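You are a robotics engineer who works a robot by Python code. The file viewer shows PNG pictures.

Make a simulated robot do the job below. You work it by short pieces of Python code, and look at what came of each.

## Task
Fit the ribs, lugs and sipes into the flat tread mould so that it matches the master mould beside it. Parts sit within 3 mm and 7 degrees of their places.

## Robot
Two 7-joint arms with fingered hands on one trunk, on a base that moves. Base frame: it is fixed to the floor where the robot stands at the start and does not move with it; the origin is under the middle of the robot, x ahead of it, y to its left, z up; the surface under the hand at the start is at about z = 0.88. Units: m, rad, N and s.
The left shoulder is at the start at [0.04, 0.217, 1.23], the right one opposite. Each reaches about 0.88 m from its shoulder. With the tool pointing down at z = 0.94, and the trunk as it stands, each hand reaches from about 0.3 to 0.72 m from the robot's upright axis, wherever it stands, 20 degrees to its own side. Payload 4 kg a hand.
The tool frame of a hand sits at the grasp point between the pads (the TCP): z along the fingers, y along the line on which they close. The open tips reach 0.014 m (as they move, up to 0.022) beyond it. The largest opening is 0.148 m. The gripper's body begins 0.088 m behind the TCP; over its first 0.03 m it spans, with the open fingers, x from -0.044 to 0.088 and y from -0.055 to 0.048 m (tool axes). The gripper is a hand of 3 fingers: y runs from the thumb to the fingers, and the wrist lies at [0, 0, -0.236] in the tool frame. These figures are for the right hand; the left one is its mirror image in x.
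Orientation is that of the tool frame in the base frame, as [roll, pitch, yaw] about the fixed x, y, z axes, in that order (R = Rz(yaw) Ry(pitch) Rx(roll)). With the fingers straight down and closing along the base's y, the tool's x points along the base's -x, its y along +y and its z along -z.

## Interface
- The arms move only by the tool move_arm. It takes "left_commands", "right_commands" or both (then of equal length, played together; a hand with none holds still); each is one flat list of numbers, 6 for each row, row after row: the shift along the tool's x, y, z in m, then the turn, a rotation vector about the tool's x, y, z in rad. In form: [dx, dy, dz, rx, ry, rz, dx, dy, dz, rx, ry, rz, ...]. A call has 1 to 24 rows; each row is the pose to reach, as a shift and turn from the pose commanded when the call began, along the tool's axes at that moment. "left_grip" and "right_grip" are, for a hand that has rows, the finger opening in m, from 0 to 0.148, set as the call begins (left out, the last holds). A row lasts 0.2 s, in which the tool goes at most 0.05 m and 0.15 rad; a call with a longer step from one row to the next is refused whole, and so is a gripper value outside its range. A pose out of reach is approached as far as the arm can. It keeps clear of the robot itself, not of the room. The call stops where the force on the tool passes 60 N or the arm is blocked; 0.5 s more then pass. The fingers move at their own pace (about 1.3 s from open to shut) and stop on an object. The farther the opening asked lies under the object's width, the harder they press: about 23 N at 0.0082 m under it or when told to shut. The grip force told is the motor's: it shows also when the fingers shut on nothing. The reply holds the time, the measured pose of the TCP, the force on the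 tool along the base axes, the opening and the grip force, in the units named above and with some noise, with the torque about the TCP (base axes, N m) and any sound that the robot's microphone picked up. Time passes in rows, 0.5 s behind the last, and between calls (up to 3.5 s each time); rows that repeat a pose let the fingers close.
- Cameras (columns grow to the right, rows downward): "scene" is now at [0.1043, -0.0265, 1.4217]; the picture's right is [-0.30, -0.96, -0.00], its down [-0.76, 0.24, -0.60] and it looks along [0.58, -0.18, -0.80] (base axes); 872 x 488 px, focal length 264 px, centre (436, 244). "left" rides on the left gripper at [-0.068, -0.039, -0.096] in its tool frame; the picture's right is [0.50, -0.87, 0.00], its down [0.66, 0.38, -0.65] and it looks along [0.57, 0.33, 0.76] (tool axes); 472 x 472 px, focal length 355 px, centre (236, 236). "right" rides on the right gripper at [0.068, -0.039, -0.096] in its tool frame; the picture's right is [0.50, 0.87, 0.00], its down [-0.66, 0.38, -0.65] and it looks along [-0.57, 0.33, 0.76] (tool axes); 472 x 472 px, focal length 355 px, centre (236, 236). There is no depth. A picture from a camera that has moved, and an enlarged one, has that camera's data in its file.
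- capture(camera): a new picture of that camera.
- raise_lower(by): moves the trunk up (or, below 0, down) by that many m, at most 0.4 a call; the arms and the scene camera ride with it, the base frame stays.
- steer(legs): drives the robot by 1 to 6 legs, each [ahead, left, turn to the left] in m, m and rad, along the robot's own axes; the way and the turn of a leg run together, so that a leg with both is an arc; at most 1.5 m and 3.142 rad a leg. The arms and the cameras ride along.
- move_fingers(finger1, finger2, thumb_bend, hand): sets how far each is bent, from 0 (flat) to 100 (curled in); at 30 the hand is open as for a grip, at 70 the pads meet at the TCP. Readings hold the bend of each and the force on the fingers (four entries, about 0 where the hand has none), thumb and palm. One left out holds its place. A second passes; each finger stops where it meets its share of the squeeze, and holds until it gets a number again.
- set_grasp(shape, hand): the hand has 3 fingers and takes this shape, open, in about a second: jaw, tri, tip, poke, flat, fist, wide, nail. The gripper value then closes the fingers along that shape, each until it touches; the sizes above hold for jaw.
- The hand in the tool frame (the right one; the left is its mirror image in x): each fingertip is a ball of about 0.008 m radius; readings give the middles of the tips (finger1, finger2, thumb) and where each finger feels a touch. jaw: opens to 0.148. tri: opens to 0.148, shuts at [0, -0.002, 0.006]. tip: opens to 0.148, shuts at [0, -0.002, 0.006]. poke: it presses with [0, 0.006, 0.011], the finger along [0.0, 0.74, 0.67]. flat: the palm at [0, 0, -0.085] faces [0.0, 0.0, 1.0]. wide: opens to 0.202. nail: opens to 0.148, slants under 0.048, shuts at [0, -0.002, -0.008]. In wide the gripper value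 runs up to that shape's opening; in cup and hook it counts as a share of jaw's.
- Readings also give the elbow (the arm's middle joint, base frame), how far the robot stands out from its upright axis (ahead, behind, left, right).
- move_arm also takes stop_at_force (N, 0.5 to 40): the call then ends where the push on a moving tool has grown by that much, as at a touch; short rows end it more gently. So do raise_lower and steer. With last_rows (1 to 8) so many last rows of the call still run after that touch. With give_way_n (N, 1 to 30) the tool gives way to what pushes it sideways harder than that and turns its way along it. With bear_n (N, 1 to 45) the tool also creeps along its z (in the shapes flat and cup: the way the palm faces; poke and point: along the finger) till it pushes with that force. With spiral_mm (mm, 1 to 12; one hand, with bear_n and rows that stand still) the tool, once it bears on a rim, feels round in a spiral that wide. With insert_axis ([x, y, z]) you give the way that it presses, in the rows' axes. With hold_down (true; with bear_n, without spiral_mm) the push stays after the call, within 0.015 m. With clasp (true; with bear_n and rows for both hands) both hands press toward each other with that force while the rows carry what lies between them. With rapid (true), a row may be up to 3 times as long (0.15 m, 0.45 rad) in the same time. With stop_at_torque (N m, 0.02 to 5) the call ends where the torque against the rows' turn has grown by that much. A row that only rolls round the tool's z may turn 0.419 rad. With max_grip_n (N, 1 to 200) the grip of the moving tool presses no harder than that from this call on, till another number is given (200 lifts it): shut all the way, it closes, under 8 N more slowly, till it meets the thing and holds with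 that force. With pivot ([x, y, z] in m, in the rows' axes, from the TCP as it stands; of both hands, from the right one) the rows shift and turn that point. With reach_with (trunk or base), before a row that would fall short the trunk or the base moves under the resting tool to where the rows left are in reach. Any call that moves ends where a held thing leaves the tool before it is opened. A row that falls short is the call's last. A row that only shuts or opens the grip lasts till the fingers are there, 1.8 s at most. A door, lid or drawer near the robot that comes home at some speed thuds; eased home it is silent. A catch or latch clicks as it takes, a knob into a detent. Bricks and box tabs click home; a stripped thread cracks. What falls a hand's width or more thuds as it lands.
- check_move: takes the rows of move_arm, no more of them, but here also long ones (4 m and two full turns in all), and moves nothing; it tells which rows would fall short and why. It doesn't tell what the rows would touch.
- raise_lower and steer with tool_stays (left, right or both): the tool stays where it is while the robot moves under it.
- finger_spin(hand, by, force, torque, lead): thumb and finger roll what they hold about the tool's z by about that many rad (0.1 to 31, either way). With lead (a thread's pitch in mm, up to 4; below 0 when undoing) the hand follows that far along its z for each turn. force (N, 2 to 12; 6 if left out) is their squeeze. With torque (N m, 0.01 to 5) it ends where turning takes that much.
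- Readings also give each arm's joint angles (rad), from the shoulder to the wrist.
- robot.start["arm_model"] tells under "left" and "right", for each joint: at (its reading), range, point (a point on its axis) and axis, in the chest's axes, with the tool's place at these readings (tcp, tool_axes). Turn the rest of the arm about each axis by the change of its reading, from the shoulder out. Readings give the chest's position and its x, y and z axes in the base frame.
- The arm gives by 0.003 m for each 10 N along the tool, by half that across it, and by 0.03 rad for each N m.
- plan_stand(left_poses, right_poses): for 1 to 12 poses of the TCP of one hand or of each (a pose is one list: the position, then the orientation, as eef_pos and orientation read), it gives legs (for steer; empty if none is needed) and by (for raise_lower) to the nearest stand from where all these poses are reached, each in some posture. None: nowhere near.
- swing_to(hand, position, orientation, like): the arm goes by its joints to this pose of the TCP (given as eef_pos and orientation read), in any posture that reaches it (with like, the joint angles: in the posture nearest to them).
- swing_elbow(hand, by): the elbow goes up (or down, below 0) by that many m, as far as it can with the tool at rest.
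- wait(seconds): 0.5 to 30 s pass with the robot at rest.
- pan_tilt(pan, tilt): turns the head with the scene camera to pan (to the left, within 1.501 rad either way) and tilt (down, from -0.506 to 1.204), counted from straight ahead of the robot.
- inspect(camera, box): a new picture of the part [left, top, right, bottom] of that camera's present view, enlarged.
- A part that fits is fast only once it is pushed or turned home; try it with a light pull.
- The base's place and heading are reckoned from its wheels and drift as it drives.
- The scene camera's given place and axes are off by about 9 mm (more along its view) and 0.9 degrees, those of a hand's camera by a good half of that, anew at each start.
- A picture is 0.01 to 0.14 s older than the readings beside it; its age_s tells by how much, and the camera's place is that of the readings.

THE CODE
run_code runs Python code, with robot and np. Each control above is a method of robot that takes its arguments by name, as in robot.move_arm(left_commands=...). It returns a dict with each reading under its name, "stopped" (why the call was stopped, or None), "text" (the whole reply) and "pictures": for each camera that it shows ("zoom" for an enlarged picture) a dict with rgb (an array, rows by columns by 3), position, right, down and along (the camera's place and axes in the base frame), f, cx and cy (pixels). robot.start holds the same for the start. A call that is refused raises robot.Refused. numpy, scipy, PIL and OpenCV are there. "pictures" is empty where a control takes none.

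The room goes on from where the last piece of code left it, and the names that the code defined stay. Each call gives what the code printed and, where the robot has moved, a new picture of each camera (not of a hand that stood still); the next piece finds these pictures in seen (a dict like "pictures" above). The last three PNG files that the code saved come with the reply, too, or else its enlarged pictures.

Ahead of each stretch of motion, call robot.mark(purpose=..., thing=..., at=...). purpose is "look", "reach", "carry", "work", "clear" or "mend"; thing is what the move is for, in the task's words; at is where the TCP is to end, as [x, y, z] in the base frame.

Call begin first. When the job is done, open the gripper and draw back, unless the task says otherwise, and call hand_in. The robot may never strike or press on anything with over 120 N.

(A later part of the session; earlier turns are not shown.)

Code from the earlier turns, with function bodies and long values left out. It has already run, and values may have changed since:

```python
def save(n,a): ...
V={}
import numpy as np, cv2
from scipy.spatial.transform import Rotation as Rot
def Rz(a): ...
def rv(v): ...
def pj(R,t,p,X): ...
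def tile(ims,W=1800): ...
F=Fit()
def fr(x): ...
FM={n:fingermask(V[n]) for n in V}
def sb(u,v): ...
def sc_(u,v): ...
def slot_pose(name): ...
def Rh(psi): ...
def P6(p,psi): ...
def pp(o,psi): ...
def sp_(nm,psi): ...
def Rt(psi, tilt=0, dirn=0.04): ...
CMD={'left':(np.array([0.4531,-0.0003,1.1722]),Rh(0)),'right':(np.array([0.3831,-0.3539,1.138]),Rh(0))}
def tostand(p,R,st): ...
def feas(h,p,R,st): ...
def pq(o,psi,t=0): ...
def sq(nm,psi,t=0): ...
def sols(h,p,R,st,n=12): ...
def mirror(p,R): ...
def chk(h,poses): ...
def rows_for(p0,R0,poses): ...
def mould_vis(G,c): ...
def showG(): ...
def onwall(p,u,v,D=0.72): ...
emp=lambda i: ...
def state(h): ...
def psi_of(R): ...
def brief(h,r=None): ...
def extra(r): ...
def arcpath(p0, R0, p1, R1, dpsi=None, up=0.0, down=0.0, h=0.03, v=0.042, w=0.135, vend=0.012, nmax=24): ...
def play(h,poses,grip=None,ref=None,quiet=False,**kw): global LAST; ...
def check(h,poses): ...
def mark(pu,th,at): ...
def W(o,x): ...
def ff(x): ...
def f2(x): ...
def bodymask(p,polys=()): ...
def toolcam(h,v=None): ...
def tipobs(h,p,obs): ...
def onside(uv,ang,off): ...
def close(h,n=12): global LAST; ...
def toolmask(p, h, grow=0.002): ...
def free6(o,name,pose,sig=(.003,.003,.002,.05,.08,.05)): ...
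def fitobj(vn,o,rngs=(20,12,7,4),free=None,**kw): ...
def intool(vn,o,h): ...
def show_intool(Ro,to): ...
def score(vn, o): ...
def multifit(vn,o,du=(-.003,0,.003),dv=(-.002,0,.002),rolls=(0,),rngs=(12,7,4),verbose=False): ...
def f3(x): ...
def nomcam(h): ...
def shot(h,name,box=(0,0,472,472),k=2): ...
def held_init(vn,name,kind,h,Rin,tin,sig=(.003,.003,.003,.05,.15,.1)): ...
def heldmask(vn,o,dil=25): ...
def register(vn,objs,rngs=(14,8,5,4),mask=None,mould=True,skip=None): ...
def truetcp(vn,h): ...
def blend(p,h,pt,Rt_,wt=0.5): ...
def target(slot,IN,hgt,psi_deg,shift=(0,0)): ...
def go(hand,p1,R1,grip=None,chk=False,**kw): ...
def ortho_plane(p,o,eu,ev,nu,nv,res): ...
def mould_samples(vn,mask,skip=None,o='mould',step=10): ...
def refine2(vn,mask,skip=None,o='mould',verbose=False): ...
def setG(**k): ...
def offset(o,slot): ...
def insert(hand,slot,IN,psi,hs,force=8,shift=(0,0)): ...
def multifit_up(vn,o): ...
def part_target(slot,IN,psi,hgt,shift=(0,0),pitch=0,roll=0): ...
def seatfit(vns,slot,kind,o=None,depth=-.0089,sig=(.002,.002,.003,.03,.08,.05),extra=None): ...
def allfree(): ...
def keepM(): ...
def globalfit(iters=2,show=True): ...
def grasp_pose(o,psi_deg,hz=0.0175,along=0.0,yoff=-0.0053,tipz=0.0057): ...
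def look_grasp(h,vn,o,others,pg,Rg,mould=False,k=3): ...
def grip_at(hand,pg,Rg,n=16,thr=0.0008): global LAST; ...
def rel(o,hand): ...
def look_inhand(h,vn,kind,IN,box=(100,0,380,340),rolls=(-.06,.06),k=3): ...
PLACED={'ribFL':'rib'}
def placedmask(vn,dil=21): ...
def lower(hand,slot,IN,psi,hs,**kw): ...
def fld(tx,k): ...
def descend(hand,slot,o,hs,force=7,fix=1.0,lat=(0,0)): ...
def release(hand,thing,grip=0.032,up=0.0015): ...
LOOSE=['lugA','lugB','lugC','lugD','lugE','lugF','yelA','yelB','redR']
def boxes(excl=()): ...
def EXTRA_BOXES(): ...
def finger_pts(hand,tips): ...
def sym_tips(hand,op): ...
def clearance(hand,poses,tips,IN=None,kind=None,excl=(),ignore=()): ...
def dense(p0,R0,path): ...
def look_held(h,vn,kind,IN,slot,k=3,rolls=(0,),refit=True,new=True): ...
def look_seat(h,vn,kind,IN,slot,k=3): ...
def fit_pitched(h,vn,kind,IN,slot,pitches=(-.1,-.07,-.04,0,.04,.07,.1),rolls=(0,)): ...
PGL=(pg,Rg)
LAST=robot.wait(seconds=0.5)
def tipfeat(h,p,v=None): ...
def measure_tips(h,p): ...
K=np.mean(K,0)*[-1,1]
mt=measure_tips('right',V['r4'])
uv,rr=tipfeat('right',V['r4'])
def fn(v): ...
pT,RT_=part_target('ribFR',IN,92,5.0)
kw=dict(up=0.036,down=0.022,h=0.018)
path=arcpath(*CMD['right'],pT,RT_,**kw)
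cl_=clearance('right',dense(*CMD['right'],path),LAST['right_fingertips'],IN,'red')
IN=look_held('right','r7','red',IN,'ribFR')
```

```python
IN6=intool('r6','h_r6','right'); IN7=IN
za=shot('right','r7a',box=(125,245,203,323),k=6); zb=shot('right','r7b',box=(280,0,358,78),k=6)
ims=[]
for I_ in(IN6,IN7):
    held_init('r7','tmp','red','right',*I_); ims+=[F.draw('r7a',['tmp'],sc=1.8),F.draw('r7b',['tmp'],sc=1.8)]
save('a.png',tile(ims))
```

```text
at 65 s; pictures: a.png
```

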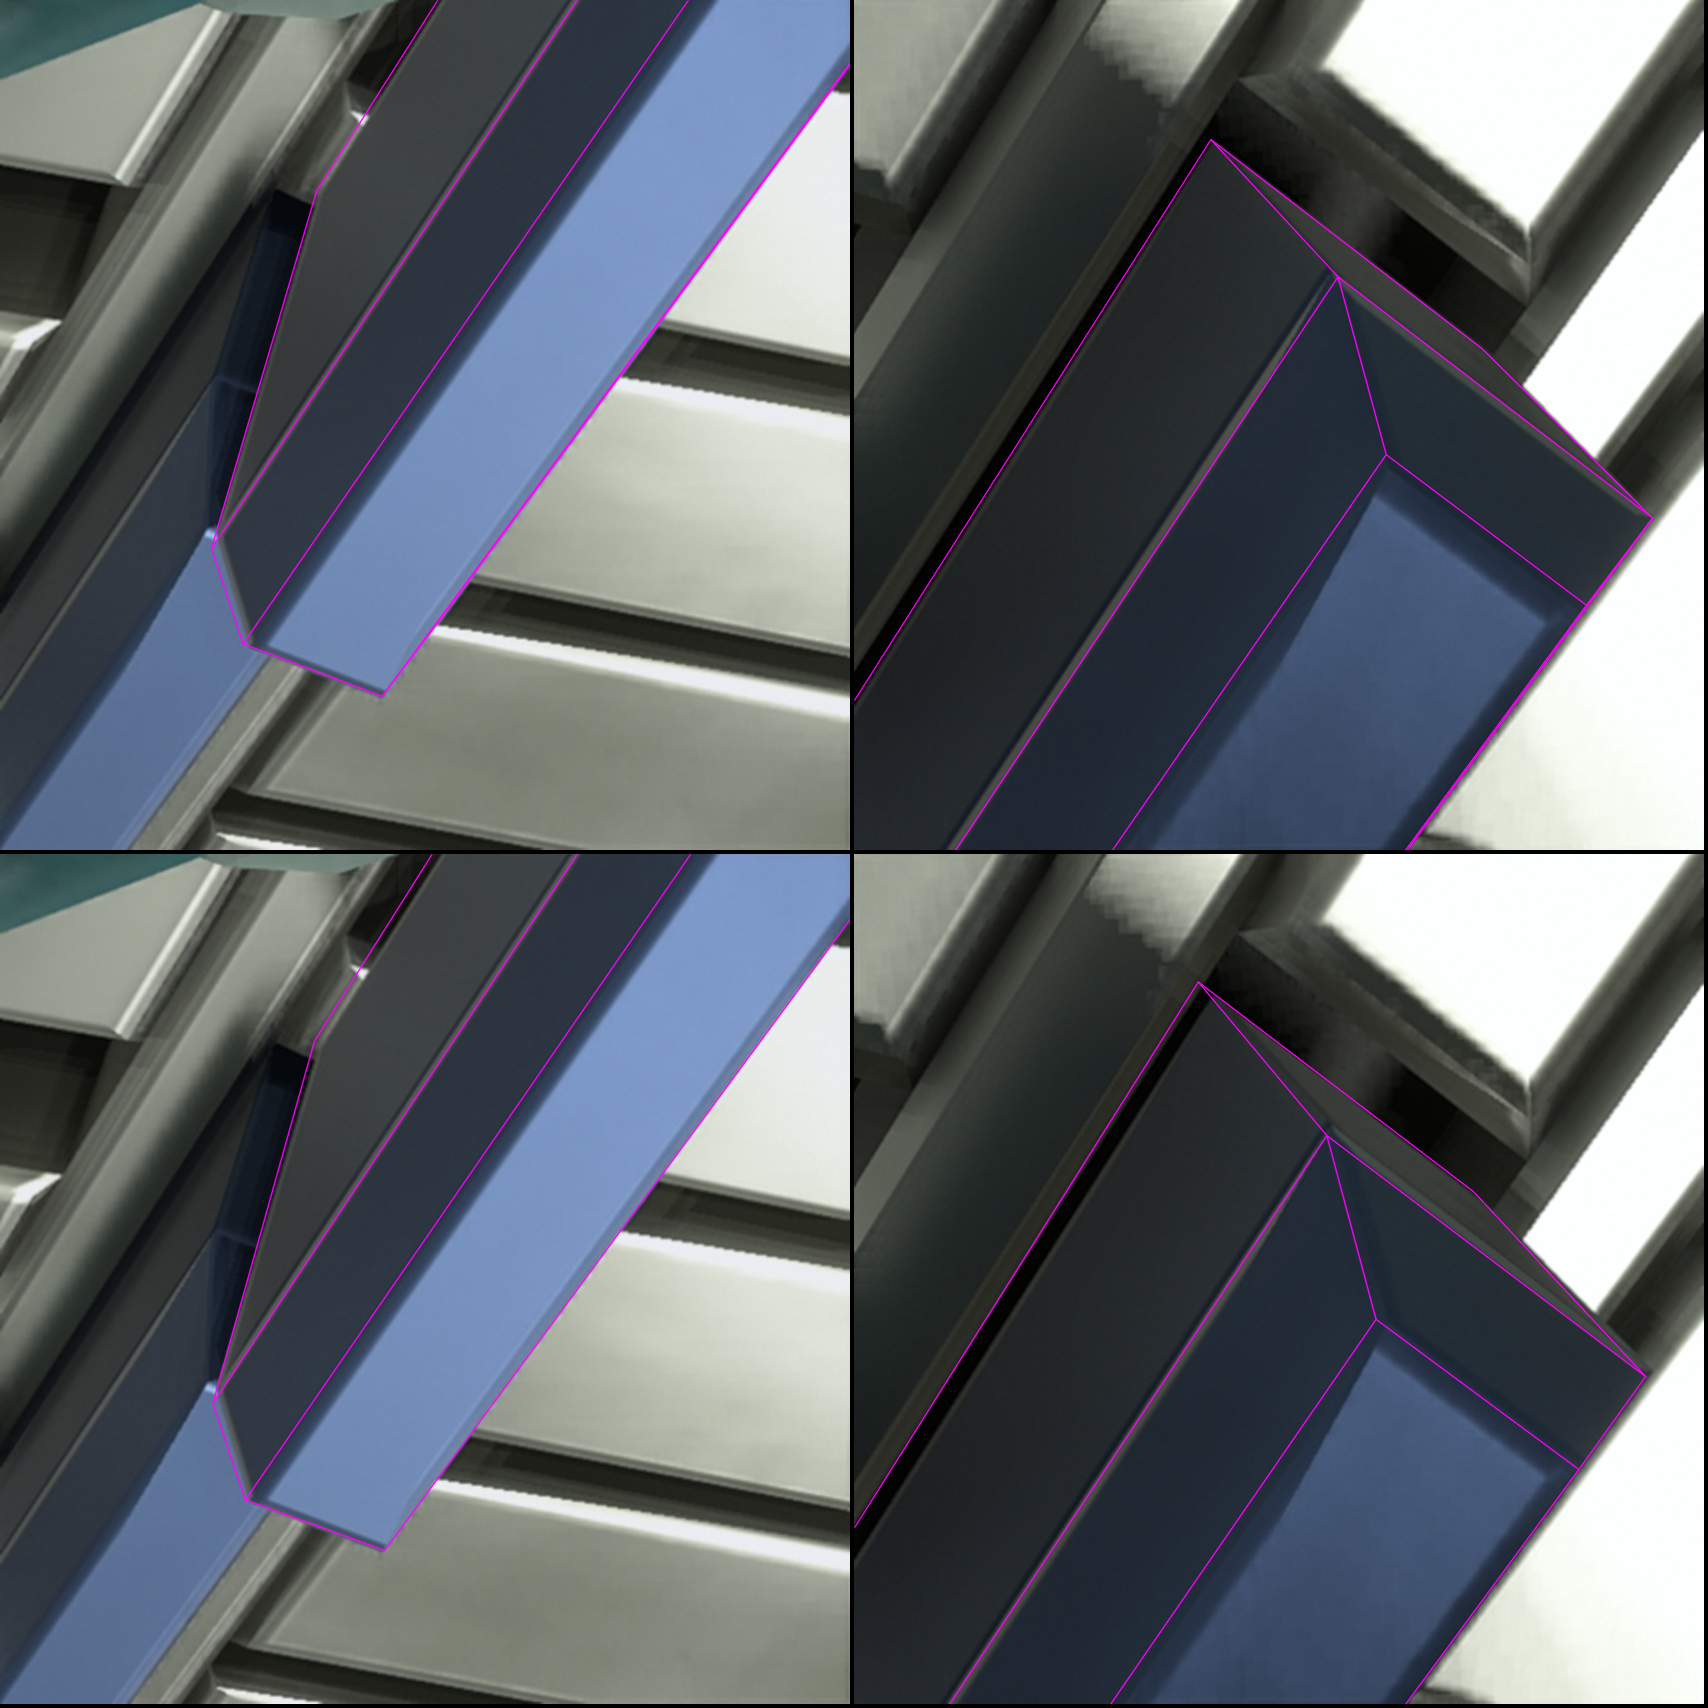

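```python
IN=IN6; held_init('r7','h_r7','red','right',*IN); e,ro=offset('h_r7','ribFR'); print(e,ro)
# keep the hand's present turn; correct half of the sideways offset on the way
p0,R0=CMD['right']; c,a=slot_pose('ribFR'); Ro,to=F.pose('h_r7')
def relpose(u,v,z,dp):
    Q=Rz(a)@rv([0,dp,0])@Rz(-a); tn=c+Rz(a)@np.array([u,v,z])/1000; return tn+Q@(p0-to),Q@R0
lowend=e[1]-57.5*ro[2]/1000; print('low end lateral',lowend)
v=e[1]-0.7*lowend
poses=[relpose(*x) for x in[(1.1,v,2.4,0),(1.1,v,1.0,0),(0.8,v,-0.2,0),(-0.3,v,-0.5,0),(-0.9,v*.5,-0.8,0),(-0.9,v*.5,-2.0,0.01),(-0.7,0,-3.8,0.025),(-0.4,0,-6,0.033),(-0.2,0,-7.8,0.033),(-0.2,0,-8.8,0.033)]]
play('right',poses,ref=CMD['right'],stop_at_force=8); CMD['right']=poses[-1]
tt=look_seat('right','r8','red',IN,'ribFR'); IN2=fit_pitched('right','r8','red',IN,'ribFR')
save('a.png',F.draw('r8',['h_r8'],[350,0,1150,1000],0.8))
```

```text
[ 0.74 -0.38  3.6 ] [ -1.5 -33.2   3.3]
low end lateral -0.56975
t 67.1 right p [ 0.4821 -0.2321  0.9167] psi 93.25 z-axis [0.0315 0.0018] F [-0.5, -0.4, -0.4] T [-0.03, 0.05, -0.03] w 0.0099 g 16.1 stop None
   >> right joints allow a turn about the tool's z of: [2.443, -4.189]
   err mm [-0.38  0.03 -0.39] mrad [ 3.9  1.3 -2.2] rows 10
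   if unmoved in hand [-0.18  0.07 -8.72] [-0.6 -1.8  2.1]
   fitted (67, np.float64(0.72)) [-0.14 -0.08 -8.47] [-1.4  2.6  0.3]
   true - cmd mm [-0.05 -0.01  0.08] mrad [ 1.6  0.9 -1.3]
pitched fit [0.881, 0.867, 0.86, 0.858, 0.858] (49, np.float64(0.69))
   in tool: bottom centre mm [-0.57 -6.74 21.45] turn mrad (x,y,z) [-31.4  15.4  14.7]
   part in slot frame [-0.43  0.06 -7.69] [-0.6 17.4 -2.3]
at 67 s; pictures: scene, right, a.png
```

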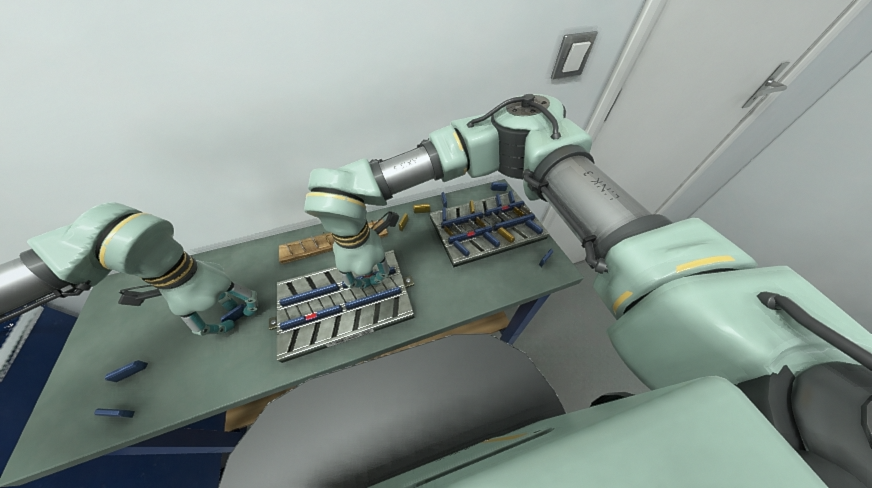

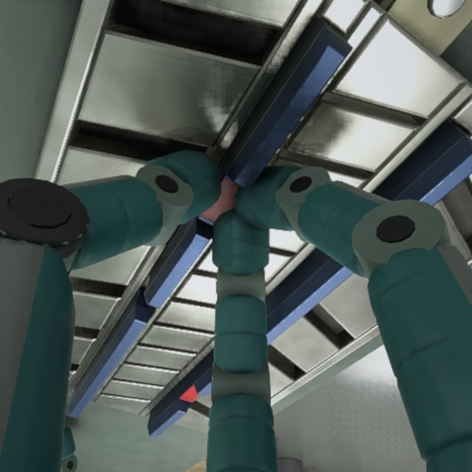

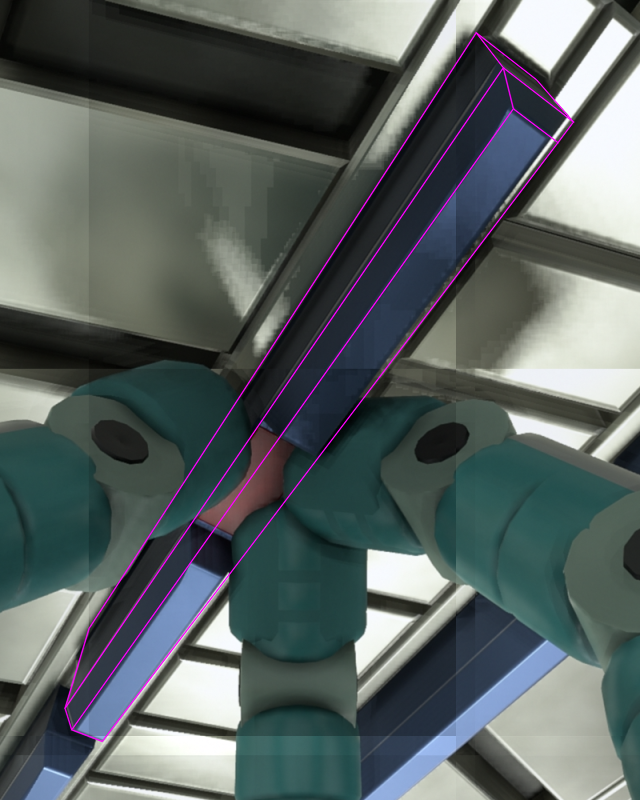

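```python
PLACED['ribFR']='red'
globalfit(2)
def reach(hand,o,psi,thing,along,dz=0.0,up=0.024,down=0.024,hh=0.02,others=(),vn=None,dpsi=None,mould=False,tilt=0,op=0.028):
    pg,Rg=grasp_pose(o,psi,hz=0.018,along=along,yoff=-0.0056)
    if tilt:
        piv=pg+Rg@[0,-0.0056,0.0057]; Q=Rt(0,np.radians(tilt),0.045)@Rh(0).T; pg=piv+Q@(pg-piv); Rg=Q@Rg
    kw=dict(up=up,down=down,h=hh,dpsi=dpsi); path=arcpath(*CMD[hand],pg,Rg,**kw); cl_=clearance(hand,dense(*CMD[hand],path),sym_tips(hand,op),ignore=('plate',)); print(len(path),cl_)
    assert min(c[1] for c in cl_)>0.5
    mark('reach',thing,pg); go(hand,pg+[0,0,dz],Rg,chk=True,**kw)
    IN=look_grasp(hand,vn,o,list(others),pg,Rg,mould=mould); return IN,(pg,Rg)
release('right','rib with red mark',grip=0.028,up=0.002)
IND,PGD=reach('right','lugD',119,'blue lug',-0.002,dz=0.001,vn='r9')
save('a.png',F.draw('r9',['lugD','master'],sc=0.6))
```

```text
global 0.351
   cam.left [ 0.0001  0.0001 -0.009  -0.0103 -0.0037 -0.0058]
   cam.right [-0.0026  0.0038  0.0058  0.0052  0.0043 -0.0071]
   cam.scene [ 0.0017 -0.0027  0.0158  0.0076 -0.0003 -0.0014]
   o.mould [ 0.461  -0.17    0.9036  0.0451  0.      0.    ]
   G.zt [0.8825]
t 68.7 right p [ 0.4825 -0.2339  0.9175] psi 93.25 z-axis [0.0315 0.0018] F [0.1, -0.3, 0.5] T [0.02, 0.0, -0.01] w 0.0294 g 0.1 stop None
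   >> right joints allow a turn about the tool's z of: [2.443, -4.189]
   tips [[0.0191, 0.0112, 0.0048], [-0.0192, 0.0113, 0.006], [0.0004, -0.0222, 0.0059]]
15 [(('fingers', 'ribFR'), 2.8, 0), (('fingers', 'lugD'), 3.9, 57), (('fingers', 'ribNR'), 15.8, 0), (('fingers', 'masterparts'), 19.6, 27)]
t 73.0 right p [ 0.4239 -0.6433  0.9049] psi 119.21 z-axis [0.0003 0.0048] F [0.2, 0.2, -0.2] T [0.01, -0.01, 0.03] w 0.0293 g 0.1 stop None
   >> right joints allow a turn about the tool's z of: [3.142, -2.967]
   err mm [-0.83  1.21 -2.25] mrad [ 4.8 -0.3  1.4] rows 15
reg (np.float64(0.6), array([-0.22,  0.55, -0.9 , -0.84,  1.39, -1.05])) score 0.86
   in tool: bottom centre mm [-0.24 -5.58 22.01] turn mrad (x,y,z) [-1.4  2.3  1.8]
   off target mm [-1.7   0.01  1.7 ]
at 73 s; pictures: scene, right, a.png
```

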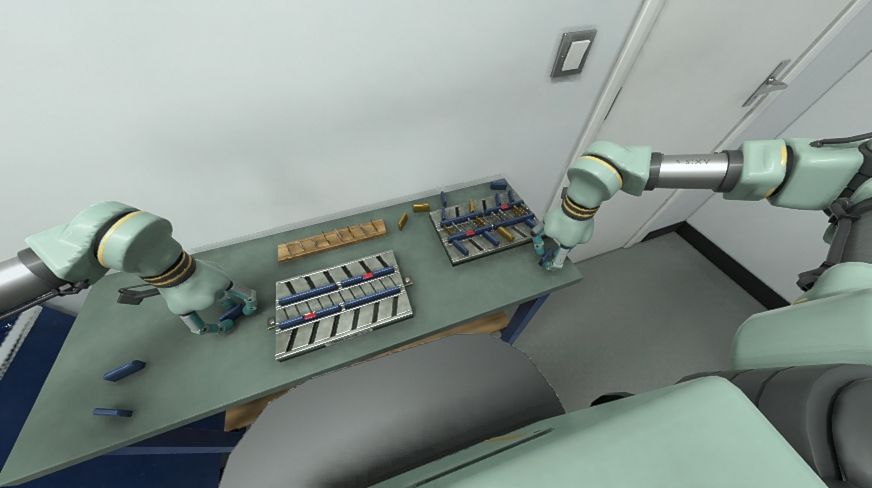

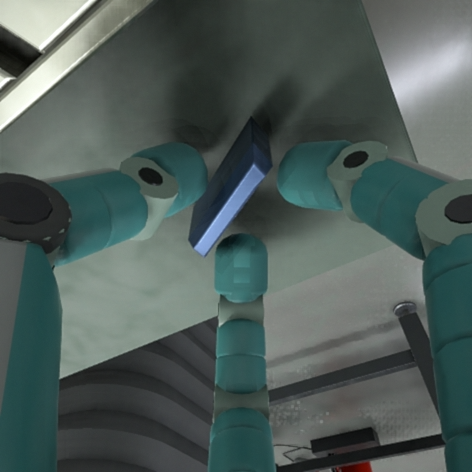

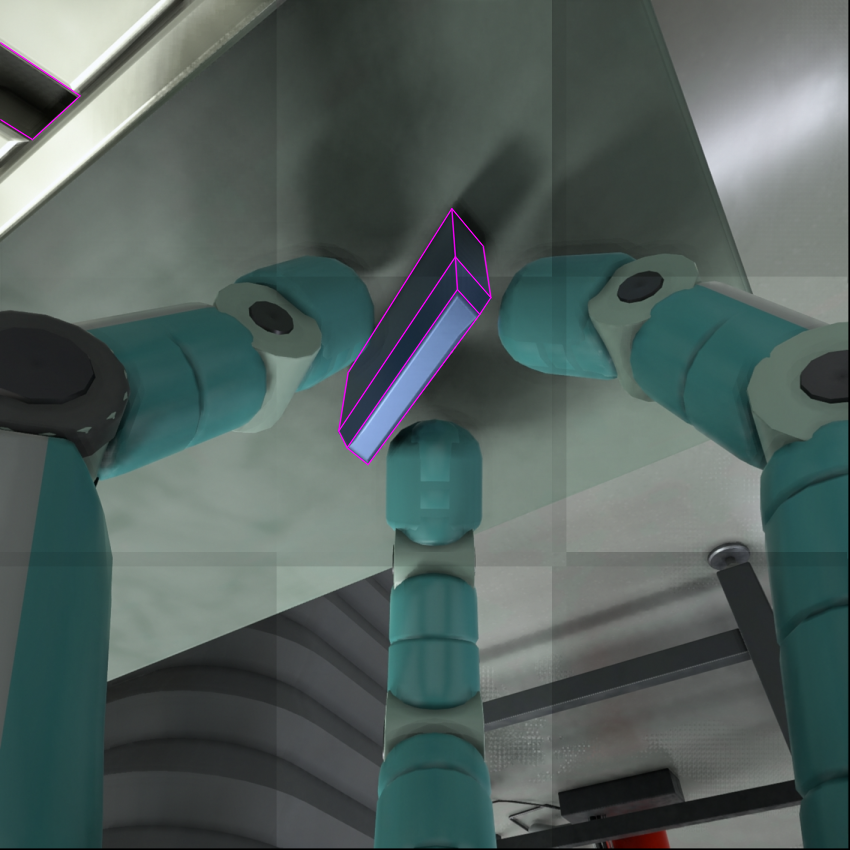

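```python
def take(hand,o,IN,vn,along,lat_tol=0.0009,box=None):
    # centre on the part if needed, close, and measure it in the hand
    Rin,tin=IN; p0,R0=CMD[hand]; want=np.array([along,-0.0058,0.0232]); e=tin-want
    if abs(e[1])>lat_tol or abs(e[2])>0.0018 or abs(e[0])>0.0025:
        p1=p0+R0@e; print('   centring',np.round(e*1000,1)); tin=want
    else: p1=p0
    grip_at(hand,p1,R0,thr=1e-6); LOOSE.remove(o) if o in LOOSE else None
    return look_inhand(hand,vn,F.kind[o],(Rin,tin),box=box or (158,90,314,300) if False else (160,100,314,300),k=4)
INA=look_grasp('left','l21','lugA',[],*PGL,mould=False)
mark('reach','blue lug',PGL[0])
IN=take('left','lugA',INA,'l22',-0.002)
save('a.png',F.draw('l22',['h_l22'],pts=True))
```

```text
reg (np.float64(0.55), array([ 0.15, -0.75, -0.15, -0.06,  0.49, -0.62])) score 0.77
   in tool: bottom centre mm [-5.2  -4.86 21.1 ] turn mrad (x,y,z) [  5.7   1.7 -10. ]
   off target mm [ 3.04 -0.39  1.86]
   centring [-3.2  0.9 -2.1]
t 75.0 left p [0.4884 0.0406 0.9059] psi 119.21 z-axis [-0.0062 -0.0023] F [0.1, 0.0, 0.0] T [0.02, 0.0, 0.01] w 0.0105 g 16.2 stop None
   tips [[-0.0054, 0.0058, 0.004], [0.0055, 0.0058, 0.0031], [-0.0003, -0.0141, 0.0067]] [14.9, 13.7, 0.1, 0.0, 15.9, 0.0]
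part (0.804, (77, np.float64(0.75)))
   in tool: bottom centre mm [-2.06 -3.36 22.09] turn mrad (x,y,z) [-48.   29.8 -26.7]
at 75 s; pictures: scene, left, a.png
```

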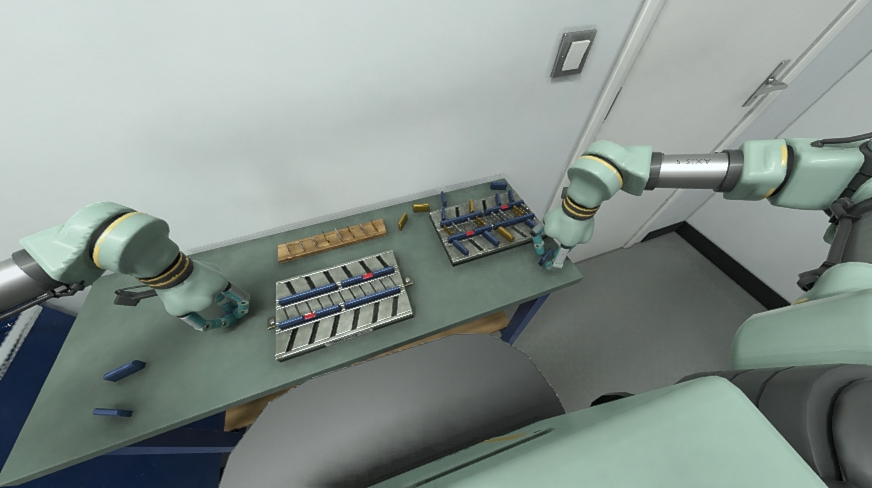

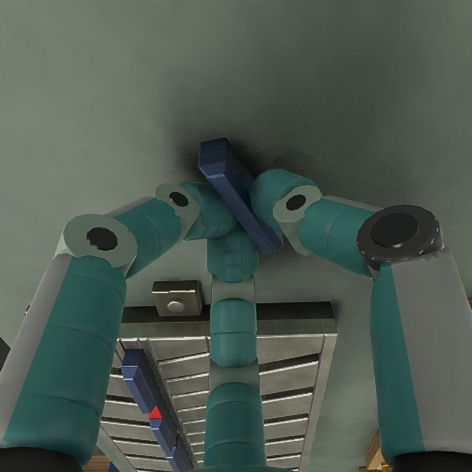

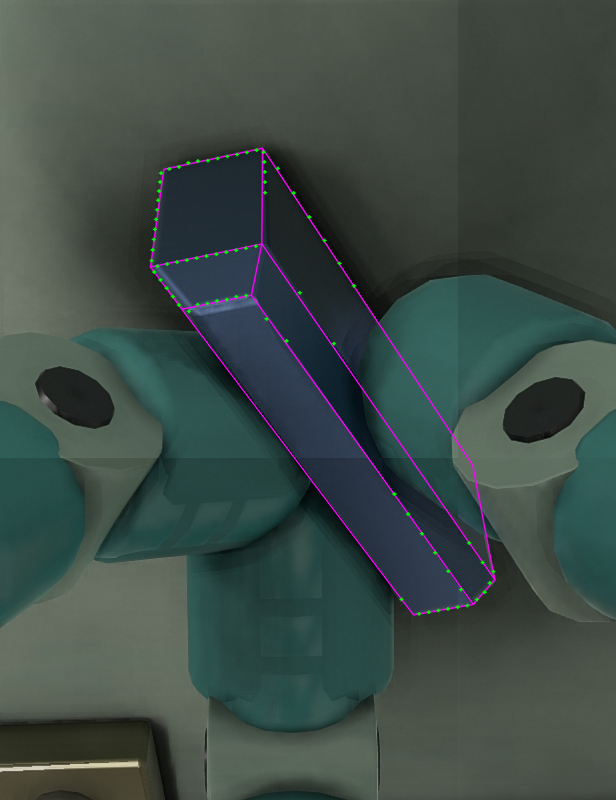

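```python
def ontable_fit(hand,vn,kind,IN,others=(),mould=True,zsig=0.00025):
    o='h_'+vn; shot(hand,vn,k=3); held_init(vn,o,kind,hand,*IN)
    if mould or others: print('   reg',register(vn,list(others),rngs=(14,9,6,4),mask=FM[vn]|heldmask(vn,o,35)|placedmask(vn),mould=mould))
    return pin_fit(hand,vn,kind,IN,zsig)
def pin_fit(hand,vn,kind,IN,zsig=0.00025):
    o='h_'+vn; shot(hand,vn+'z',box=(150,80,325,300),k=4); vz=vn+'z'
    held_init(vz,o,kind,hand,*IN); x=F.v['o.'+o].copy(); x[5]=0
    for it in range(2):
        x[2]=F.v['G.zt'][0]+0.0045*abs(x[4]); F.add('o.'+o,x,[.003,.003,zsig,.05,.15,.008])
        r=multifit(vz,o,du=(-.0015,0,.0015),dv=(-.001,0,.001),rolls=(-.05,0,.05)) if it==0 else fitobj(vz,o,(4,3)); x=F.v['o.'+o].copy(); x[5]=0
    IN2=intool(vz,o,hand); tp=V[vn]['tips']; ym=(tp[:2,1].mean()+tp[2,1])/2; up=IN2[0][:,2]; yb=IN2[1][1]+up[1]*(IN2[1][2]-tp[:,2].mean())
    print('part',r,'score',round(score(vz,o),2),'centre plane at tips: picture %.2f, tips %.2f'%(yb*1000,ym*1000)); show_intool(*IN2); CMD[hand]=truetcp(vn,hand); return IN2
IN=ontable_fit('left','l22','lug+',IN)
def look_held(h,vn,kind,IN,slot,k=3,new=True,refit=True):
    o='h_'+vn
    if new: shot(h,vn,k=k)
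    held_init(vn,o,kind,h,*IN)
    register(vn,[],rngs=(16,12,8),mask=FM[vn]|heldmask(vn,o,35)|placedmask(vn,35)); held_init(vn,o,kind,h,*IN)
    r1=register(vn,[],rngs=(8,6,4),mask=FM[vn]|heldmask(vn,o,30)|placedmask(vn)); r3=None; vz=vn+'z'
    shot(h,vz,box=(150,80,325,300),k=4); sg=(.0006,.0006,.0003,.03,.05,.015); held_init(vz,o,kind,h,*IN,sig=sg); s0=score(vz,o)
    if refit:
        r3=fitobj(vz,o,(6,4,3)); s1=score(vz,o); x1=F.v['o.'+o].copy(); held_init(vz,o,kind,h,*IN,sig=sg); s2=multifit(vz,o,du=(-.001,0,.001),dv=(-.0007,0,.0007),rolls=(-.03,.03))[0]
        if s2<s1+0.05: F.v['o.'+o]=x1
        r3=(round(s0,2),round(s1,2),s2,r3)
    IN2=intool(vz,o,h); print('reg',F.stat(vn,'mould'),r1[1],'part',r3); show_intool(*IN2); print('   part in slot frame mm, mrad',*offset(o,slot))
    tt=truetcp(vn,h); print('   true - cmd mm',np.round((tt[0]-CMD[h][0])*1000,2),'mrad',np.round(Rot.from_matrix(tt[1]@CMD[h][1].T).as_rotvec()*1000,1))
    CMD[h]=tt; return IN2
def carry(hand,slot,IN,kind,psi,thing,hgt=5.0,shift=(0,0),pitch=0,dpsi=None,up=0.036,down=0.022,hh=0.018,dz=0.0):
    pT,RT_=part_target(slot,IN,psi,hgt,shift,pitch); kw=dict(up=up,down=down,h=hh,dpsi=dpsi)
    path=arcpath(*CMD[hand],pT,RT_,**kw); cl_=clearance(hand,dense(*CMD[hand],path)[2:],LAST[hand+'_fingertips'],IN,kind); print(len(path),cl_)
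    assert min(c[1] for c in cl_)>2.0
    mark('carry',thing,part_target(slot,IN,psi,-9)[0]); go(hand,pT+[0,0,dz],RT_,chk=True,**kw)
ims=[F.draw('l22z',['h_l22'],sc=0.8)]
# far row: the slot's +x end is the outer one; dip it first, from 1 mm toward the rib
carry('left','lugF4',IN,'lug+',202,'blue lug',hgt=6.5,shift=(-0.9,0),pitch=0.06,dz=-0.001)
IN=look_held('left','l23','lug+',IN,'lugF4')
save('a.png',tile(ims+[F.draw('l23',['h_l23','mould'],sc=0.8)]))
```

```text
reg (np.float64(0.38), array([-0.35, -0.22, -0.79, -0.58, -1.07,  0.26]), array([0.4 , 0.74, 0.58, 1.6 , 1.01, 1.72]))
part (69, np.float64(0.52)) score 0.7 centre plane at tips: picture -4.04, tips -4.15
   in tool: bottom centre mm [-1.99 -3.26 22.54] turn mrad (x,y,z) [-43.7  -0.9 -14.3]
15 [(('part', 'ribFR'), 2.1, 56), (('part', 'plate'), 5.1, 57), (('fingers', 'plate'), 14.7, 57), (('fingers', 'ribFR'), 19.0, 57)]
t 79.2 left p [ 0.5229 -0.1895  0.9324] psi -158.99 z-axis [-0.0724  0.0101] F [0.1, 1.1, -0.9] T [-0.01, 0.01, -0.03] w 0.01 g 16.1 stop None
   >> left joints allow a turn about the tool's z of: [5.76, -0.698]
   err mm [0.23 0.97 1.04] mrad [-8.4  1.6  1.8] rows 15
reg (233, 0.64, 1.05) [-0.57  0.22  0.62 -0.88 -2.42 -1.25] part (0.77, 0.83, 0.909, (78, np.float64(0.61)))
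   in tool: bottom centre mm [-2.05 -3.36 22.27] turn mrad (x,y,z) [-47.1  25.7  -8.6]
   part in slot frame mm, mrad [-1.35  1.62  6.47] [-12.3  36.   -6.4]
   true - cmd mm [-0.97  1.46  0.72] mrad [-8.8 -1.  -0.2]
at 79 s; pictures: scene, left, a.png
```

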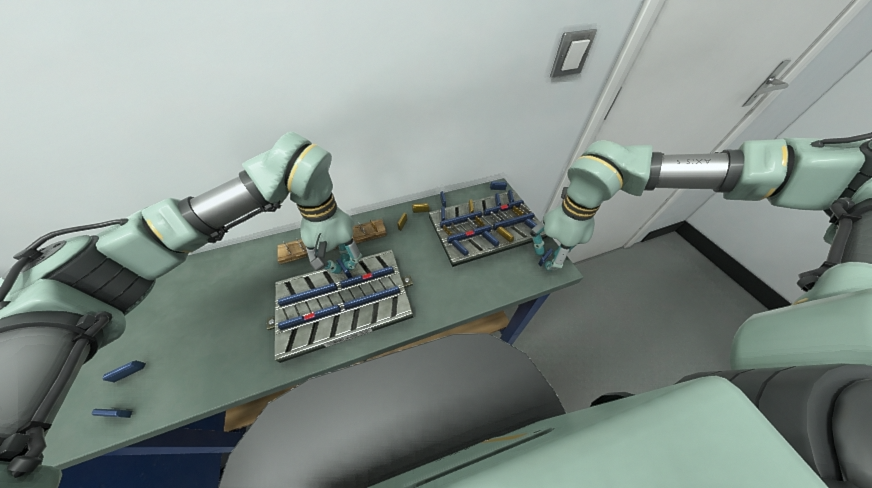

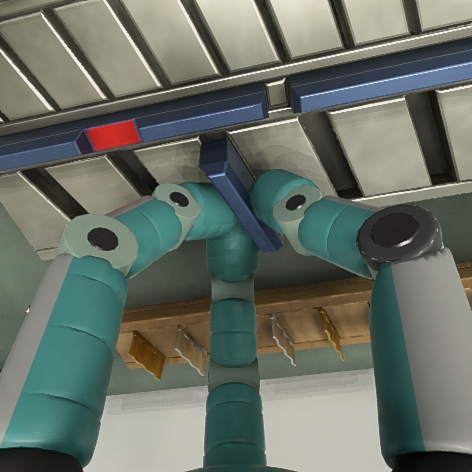

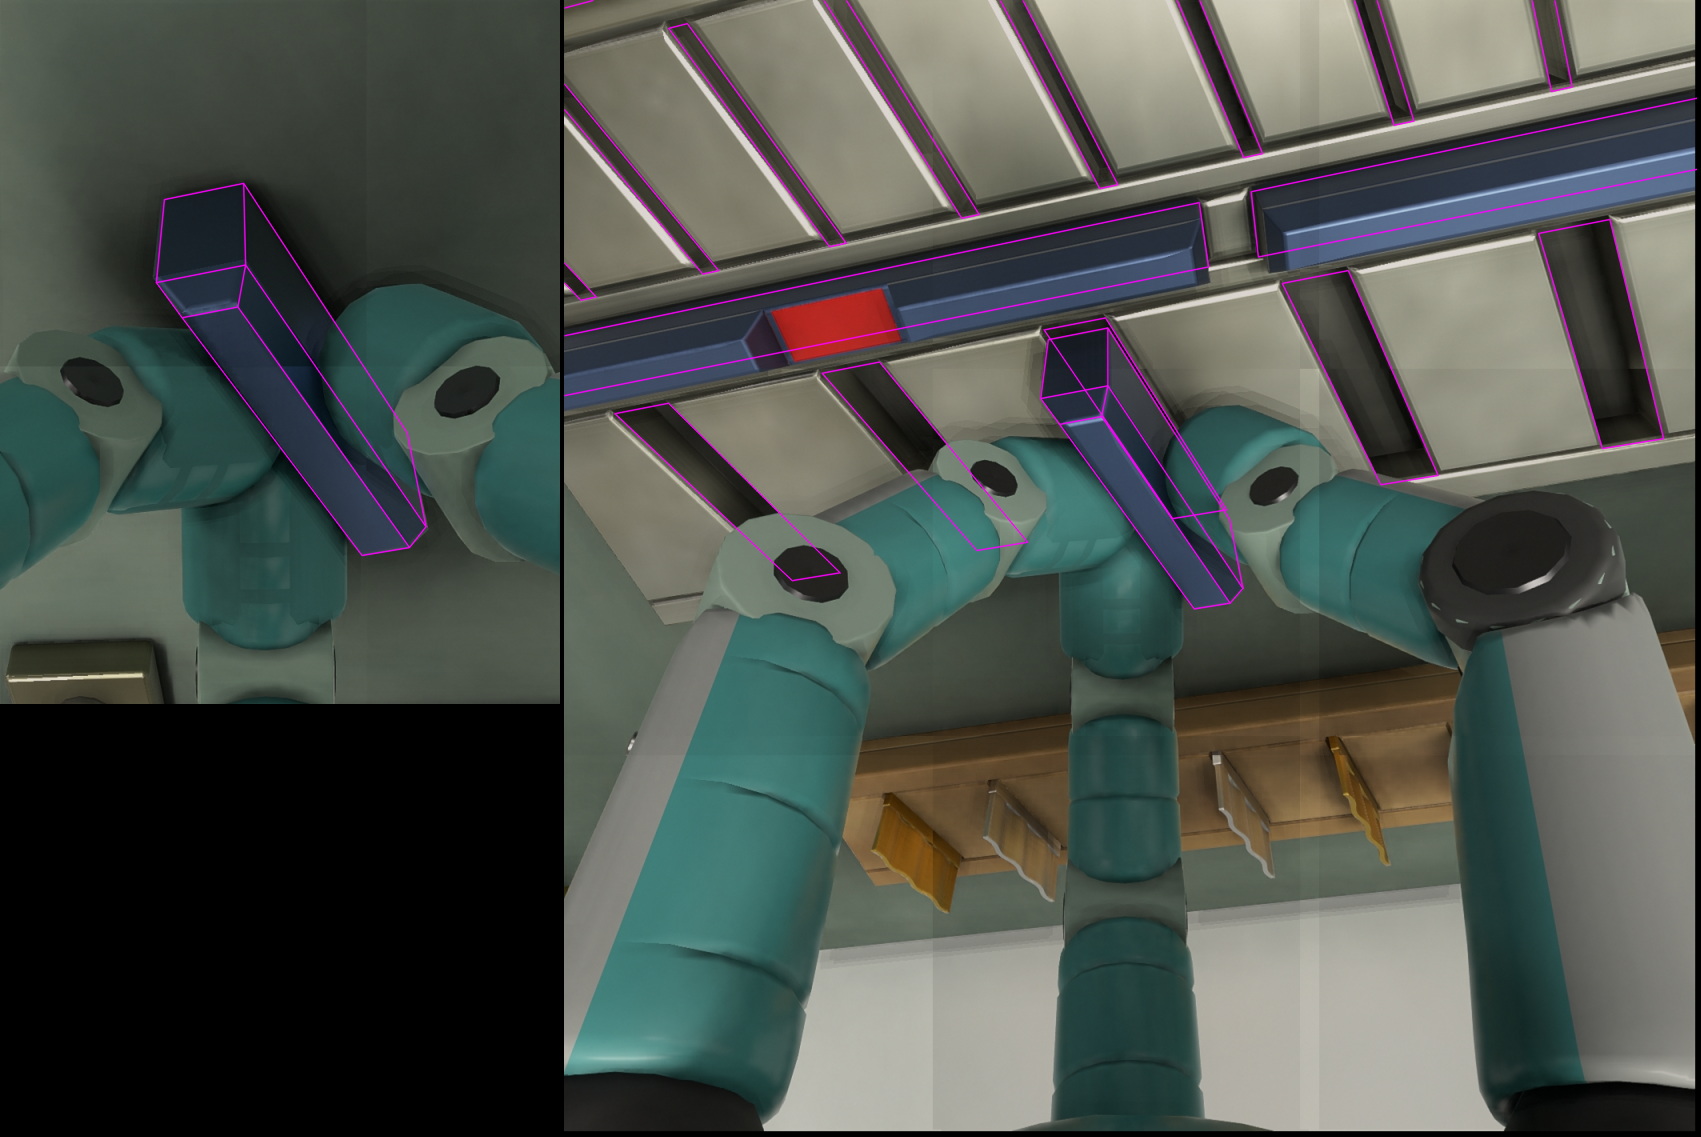

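```python
lower('left','lugF4',IN,202,[(4.6,(-0.9,0),0.055),(3.3,(-0.9,0),0.055)])
IN=look_held('left','l24','lug+',IN,'lugF4')
save('a.png',F.draw('l24z',['h_l24','mould'],[0,50,700,750],1.2))
```

```text
t 79.8 left p [ 0.5233 -0.1915  0.9299] psi -158.50 z-axis [-0.0884  0.0171] F [-0.8, 0.1, -0.3] T [0.01, -0.01, 0.0] w 0.01 g 16.0 stop None
   >> left joints allow a turn about the tool's z of: [5.76, -0.698]
   err mm [ 0.08 -1.09  1.11] mrad [ 3.7 -3.8  5. ] rows 2
reg (229, 0.51, 0.96) [-0.23  0.5  -0.14 -1.25 -2.87 -1.05] part (0.91, 0.9, 0.907, (88, np.float64(0.57)))
   in tool: bottom centre mm [-2.06 -3.39 22.16] turn mrad (x,y,z) [-47.3  29.   -9.8]
   part in slot frame mm, mrad [-1.16 -0.31  3.78] [ 0.2 46.3  4.4]
   true - cmd mm [-0.2  -0.44  0.39] mrad [ 2.3 -4.7  3.4]
at 80 s; pictures: scene, a.png
```

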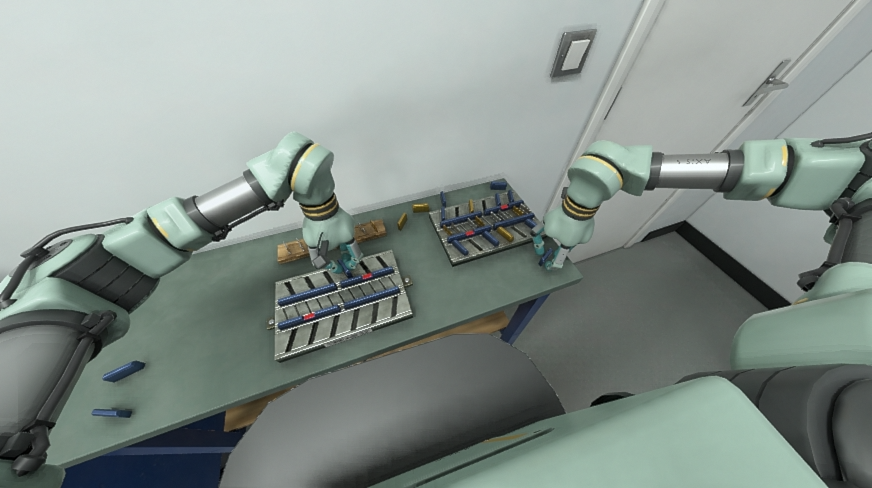

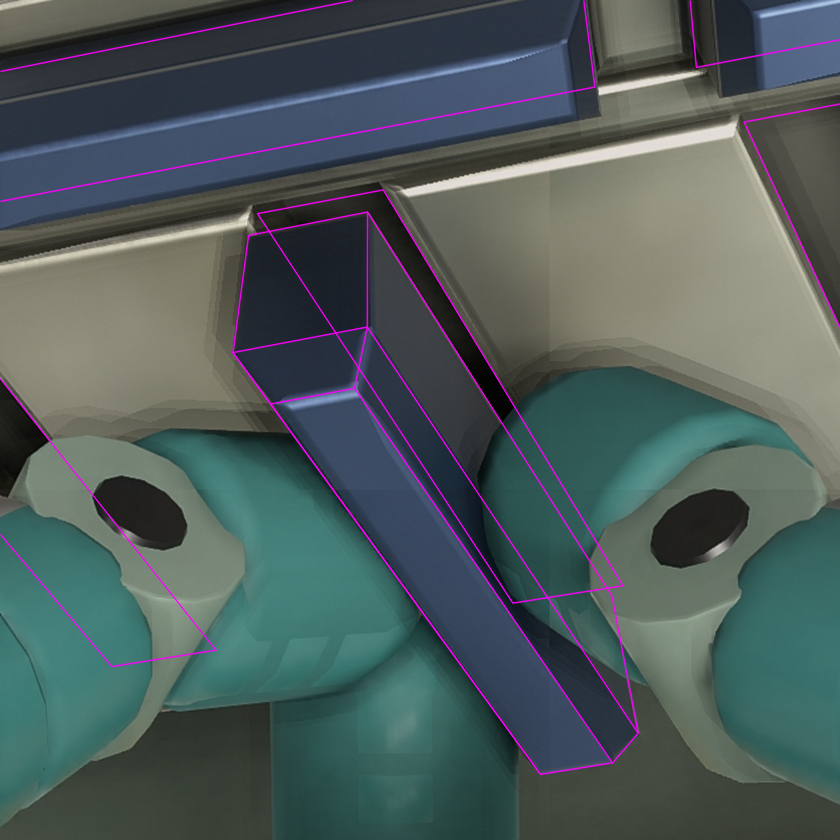

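```python
def tilt_in(hand,slot,o,sgn=1,zend=-8.5,force=8,gain=0.7,level=1.0):
    e,ro=offset(o,slot); p0,R0=CMD[hand]; c,a=slot_pose(slot); Ro,to=F.pose(o); P=ro[1]/1000*level; v=e[1]*(1-gain)
    def rp(u,v,z,f):
        Q=Rz(a)@rv([0,-P*f,0])@Rz(-a); return c+Rz(a)@np.array([u*sgn,v,z])/1000+Q@(p0-to),Q@R0
    seq=[(-0.9,v,min(e[2]-0.5,2.0),0),(-0.8,v,0.8,0),(-0.1,v,0.05,0),(0.7,v,-0.2,0),(0.7,v*.5,-1.3,0),(0.5,0,-3,.4),(0.3,0,-5.2,.8),(0.1,0,zend+1.2,1),(0.1,0,zend,1)]
    poses=[rp(*x) for x in seq]; play(hand,poses,ref=CMD[hand],stop_at_force=force); CMD[hand]=poses[-1]
tilt_in('left','lugF4','h_l24')
tt=look_seat('left','l25','lug+',IN,'lugF4')
save('a.png',F.draw('l25',['h_l25','mould'],[400,200,1100,900],1.0))
```

```text
t 82.0 left p [ 0.5237 -0.1909  0.9177] psi -158.39 z-axis [-0.0521  0.0337] F [-3.2, 0.3, 0.4] T [0.0, 0.05, -0.02] w 0.0101 g 15.9 stop None
   >> left joints allow a turn about the tool's z of: [5.76, -0.698]
   err mm [ 0.57 -0.43  0.65] mrad [0.7 7.5 1.6] rows 9
   if unmoved in hand [ 0.46 -0.07 -7.89] [1.7 5.  5. ]
   fitted (55, np.float64(0.56)) [ 0.28 -0.17 -7.84] [-7.2  0.2  4. ]
   true - cmd mm [0.47 0.08 0.59] mrad [-0.4  5.2  0.6]
at 82 s; pictures: scene, left, a.png
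```

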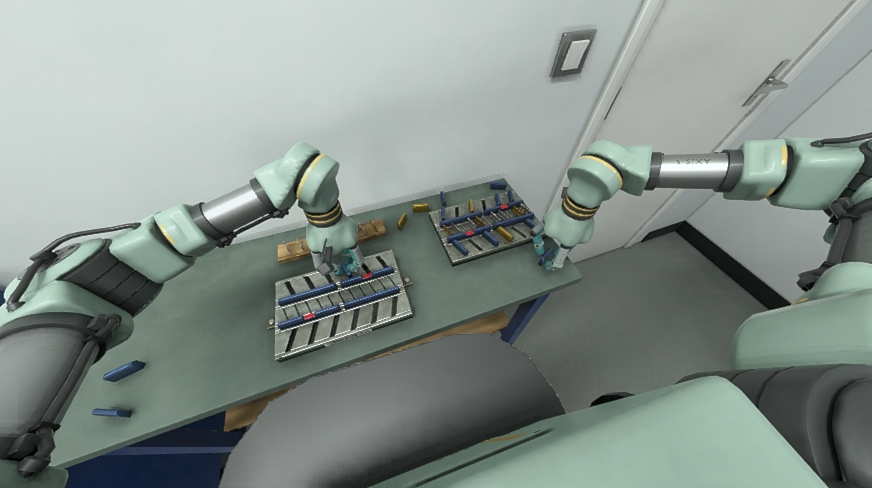

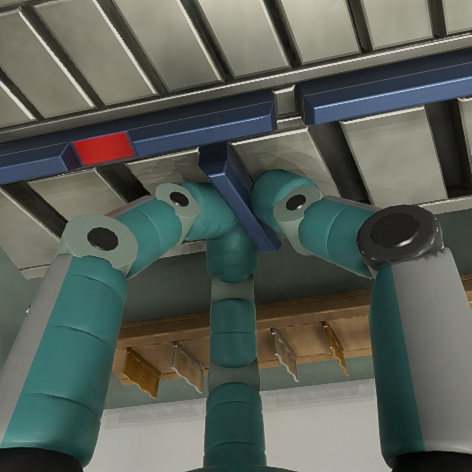

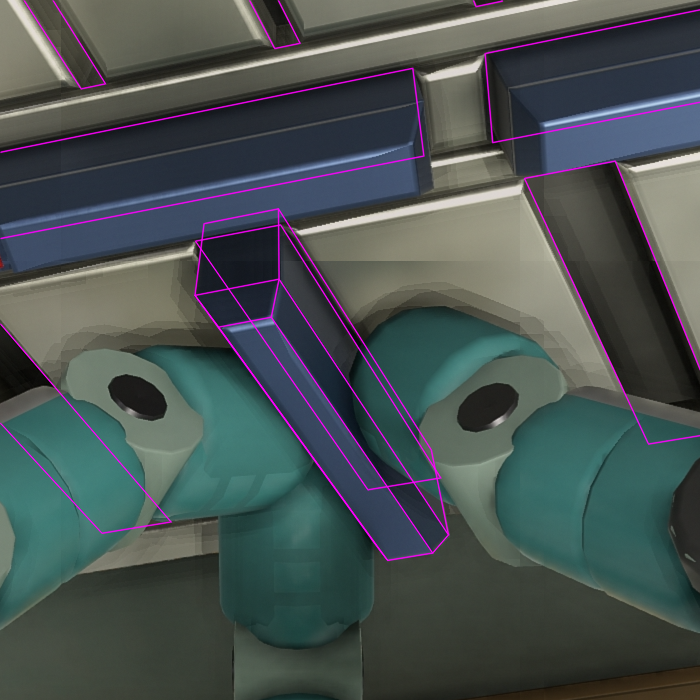

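```python
PLACED['lugF4']='lug+'
release('left','blue lug',grip=0.028,up=0.0015)
INB,PGB=reach('left','lugB',105,'blue lug',-0.002,dz=0.002,vn='l26',others=['lugC'])
save('a.png',F.draw('l26',['lugB','lugC','mould'],sc=0.5))
```

```text
t 82.9 left p [ 0.5241 -0.1896  0.9194] psi -158.38 z-axis [-0.0503  0.0344] F [0.1, 0.5, 0.6] T [0.01, 0.01, 0.03] w 0.0237 g 0.0 stop None
   >> left joints allow a turn about the tool's z of: [5.76, -0.698]
   tips [[-0.0132, 0.0099, 0.0053], [0.012, 0.0087, 0.0034], [-0.0007, -0.0208, 0.0068]]
16 [(('fingers', 'lugF4'), 2.8, 0), (('fingers', 'lugB'), 3.9, 61), (('fingers', 'ribFR'), 4.5, 0), (('fingers', 'ribFL'), 16.1, 0)]
t 87.3 left p [0.4301 0.2137 0.9103] psi 104.83 z-axis [-0.0033  0.0022] F [-0.5, -0.5, 0.5] T [0.0, -0.02, -0.01] w 0.0288 g 0.0 stop None
   >> left joints allow a turn about the tool's z of: [3.316, -2.793]
   err mm [1.4  0.97 2.15] mrad [ 2.2  3.3 -3.3] rows 16
reg (np.float64(0.57), array([-0.68, -0.77, -0.24,  0.16,  0.78, -1.68])) score 0.75
   in tool: bottom centre mm [-2.04 -5.06 27.65] turn mrad (x,y,z) [ 2.6  3.8 -3.8]
   off target mm [ 0.13 -0.6  -3.96]
at 87 s; pictures: scene, left, a.png
```

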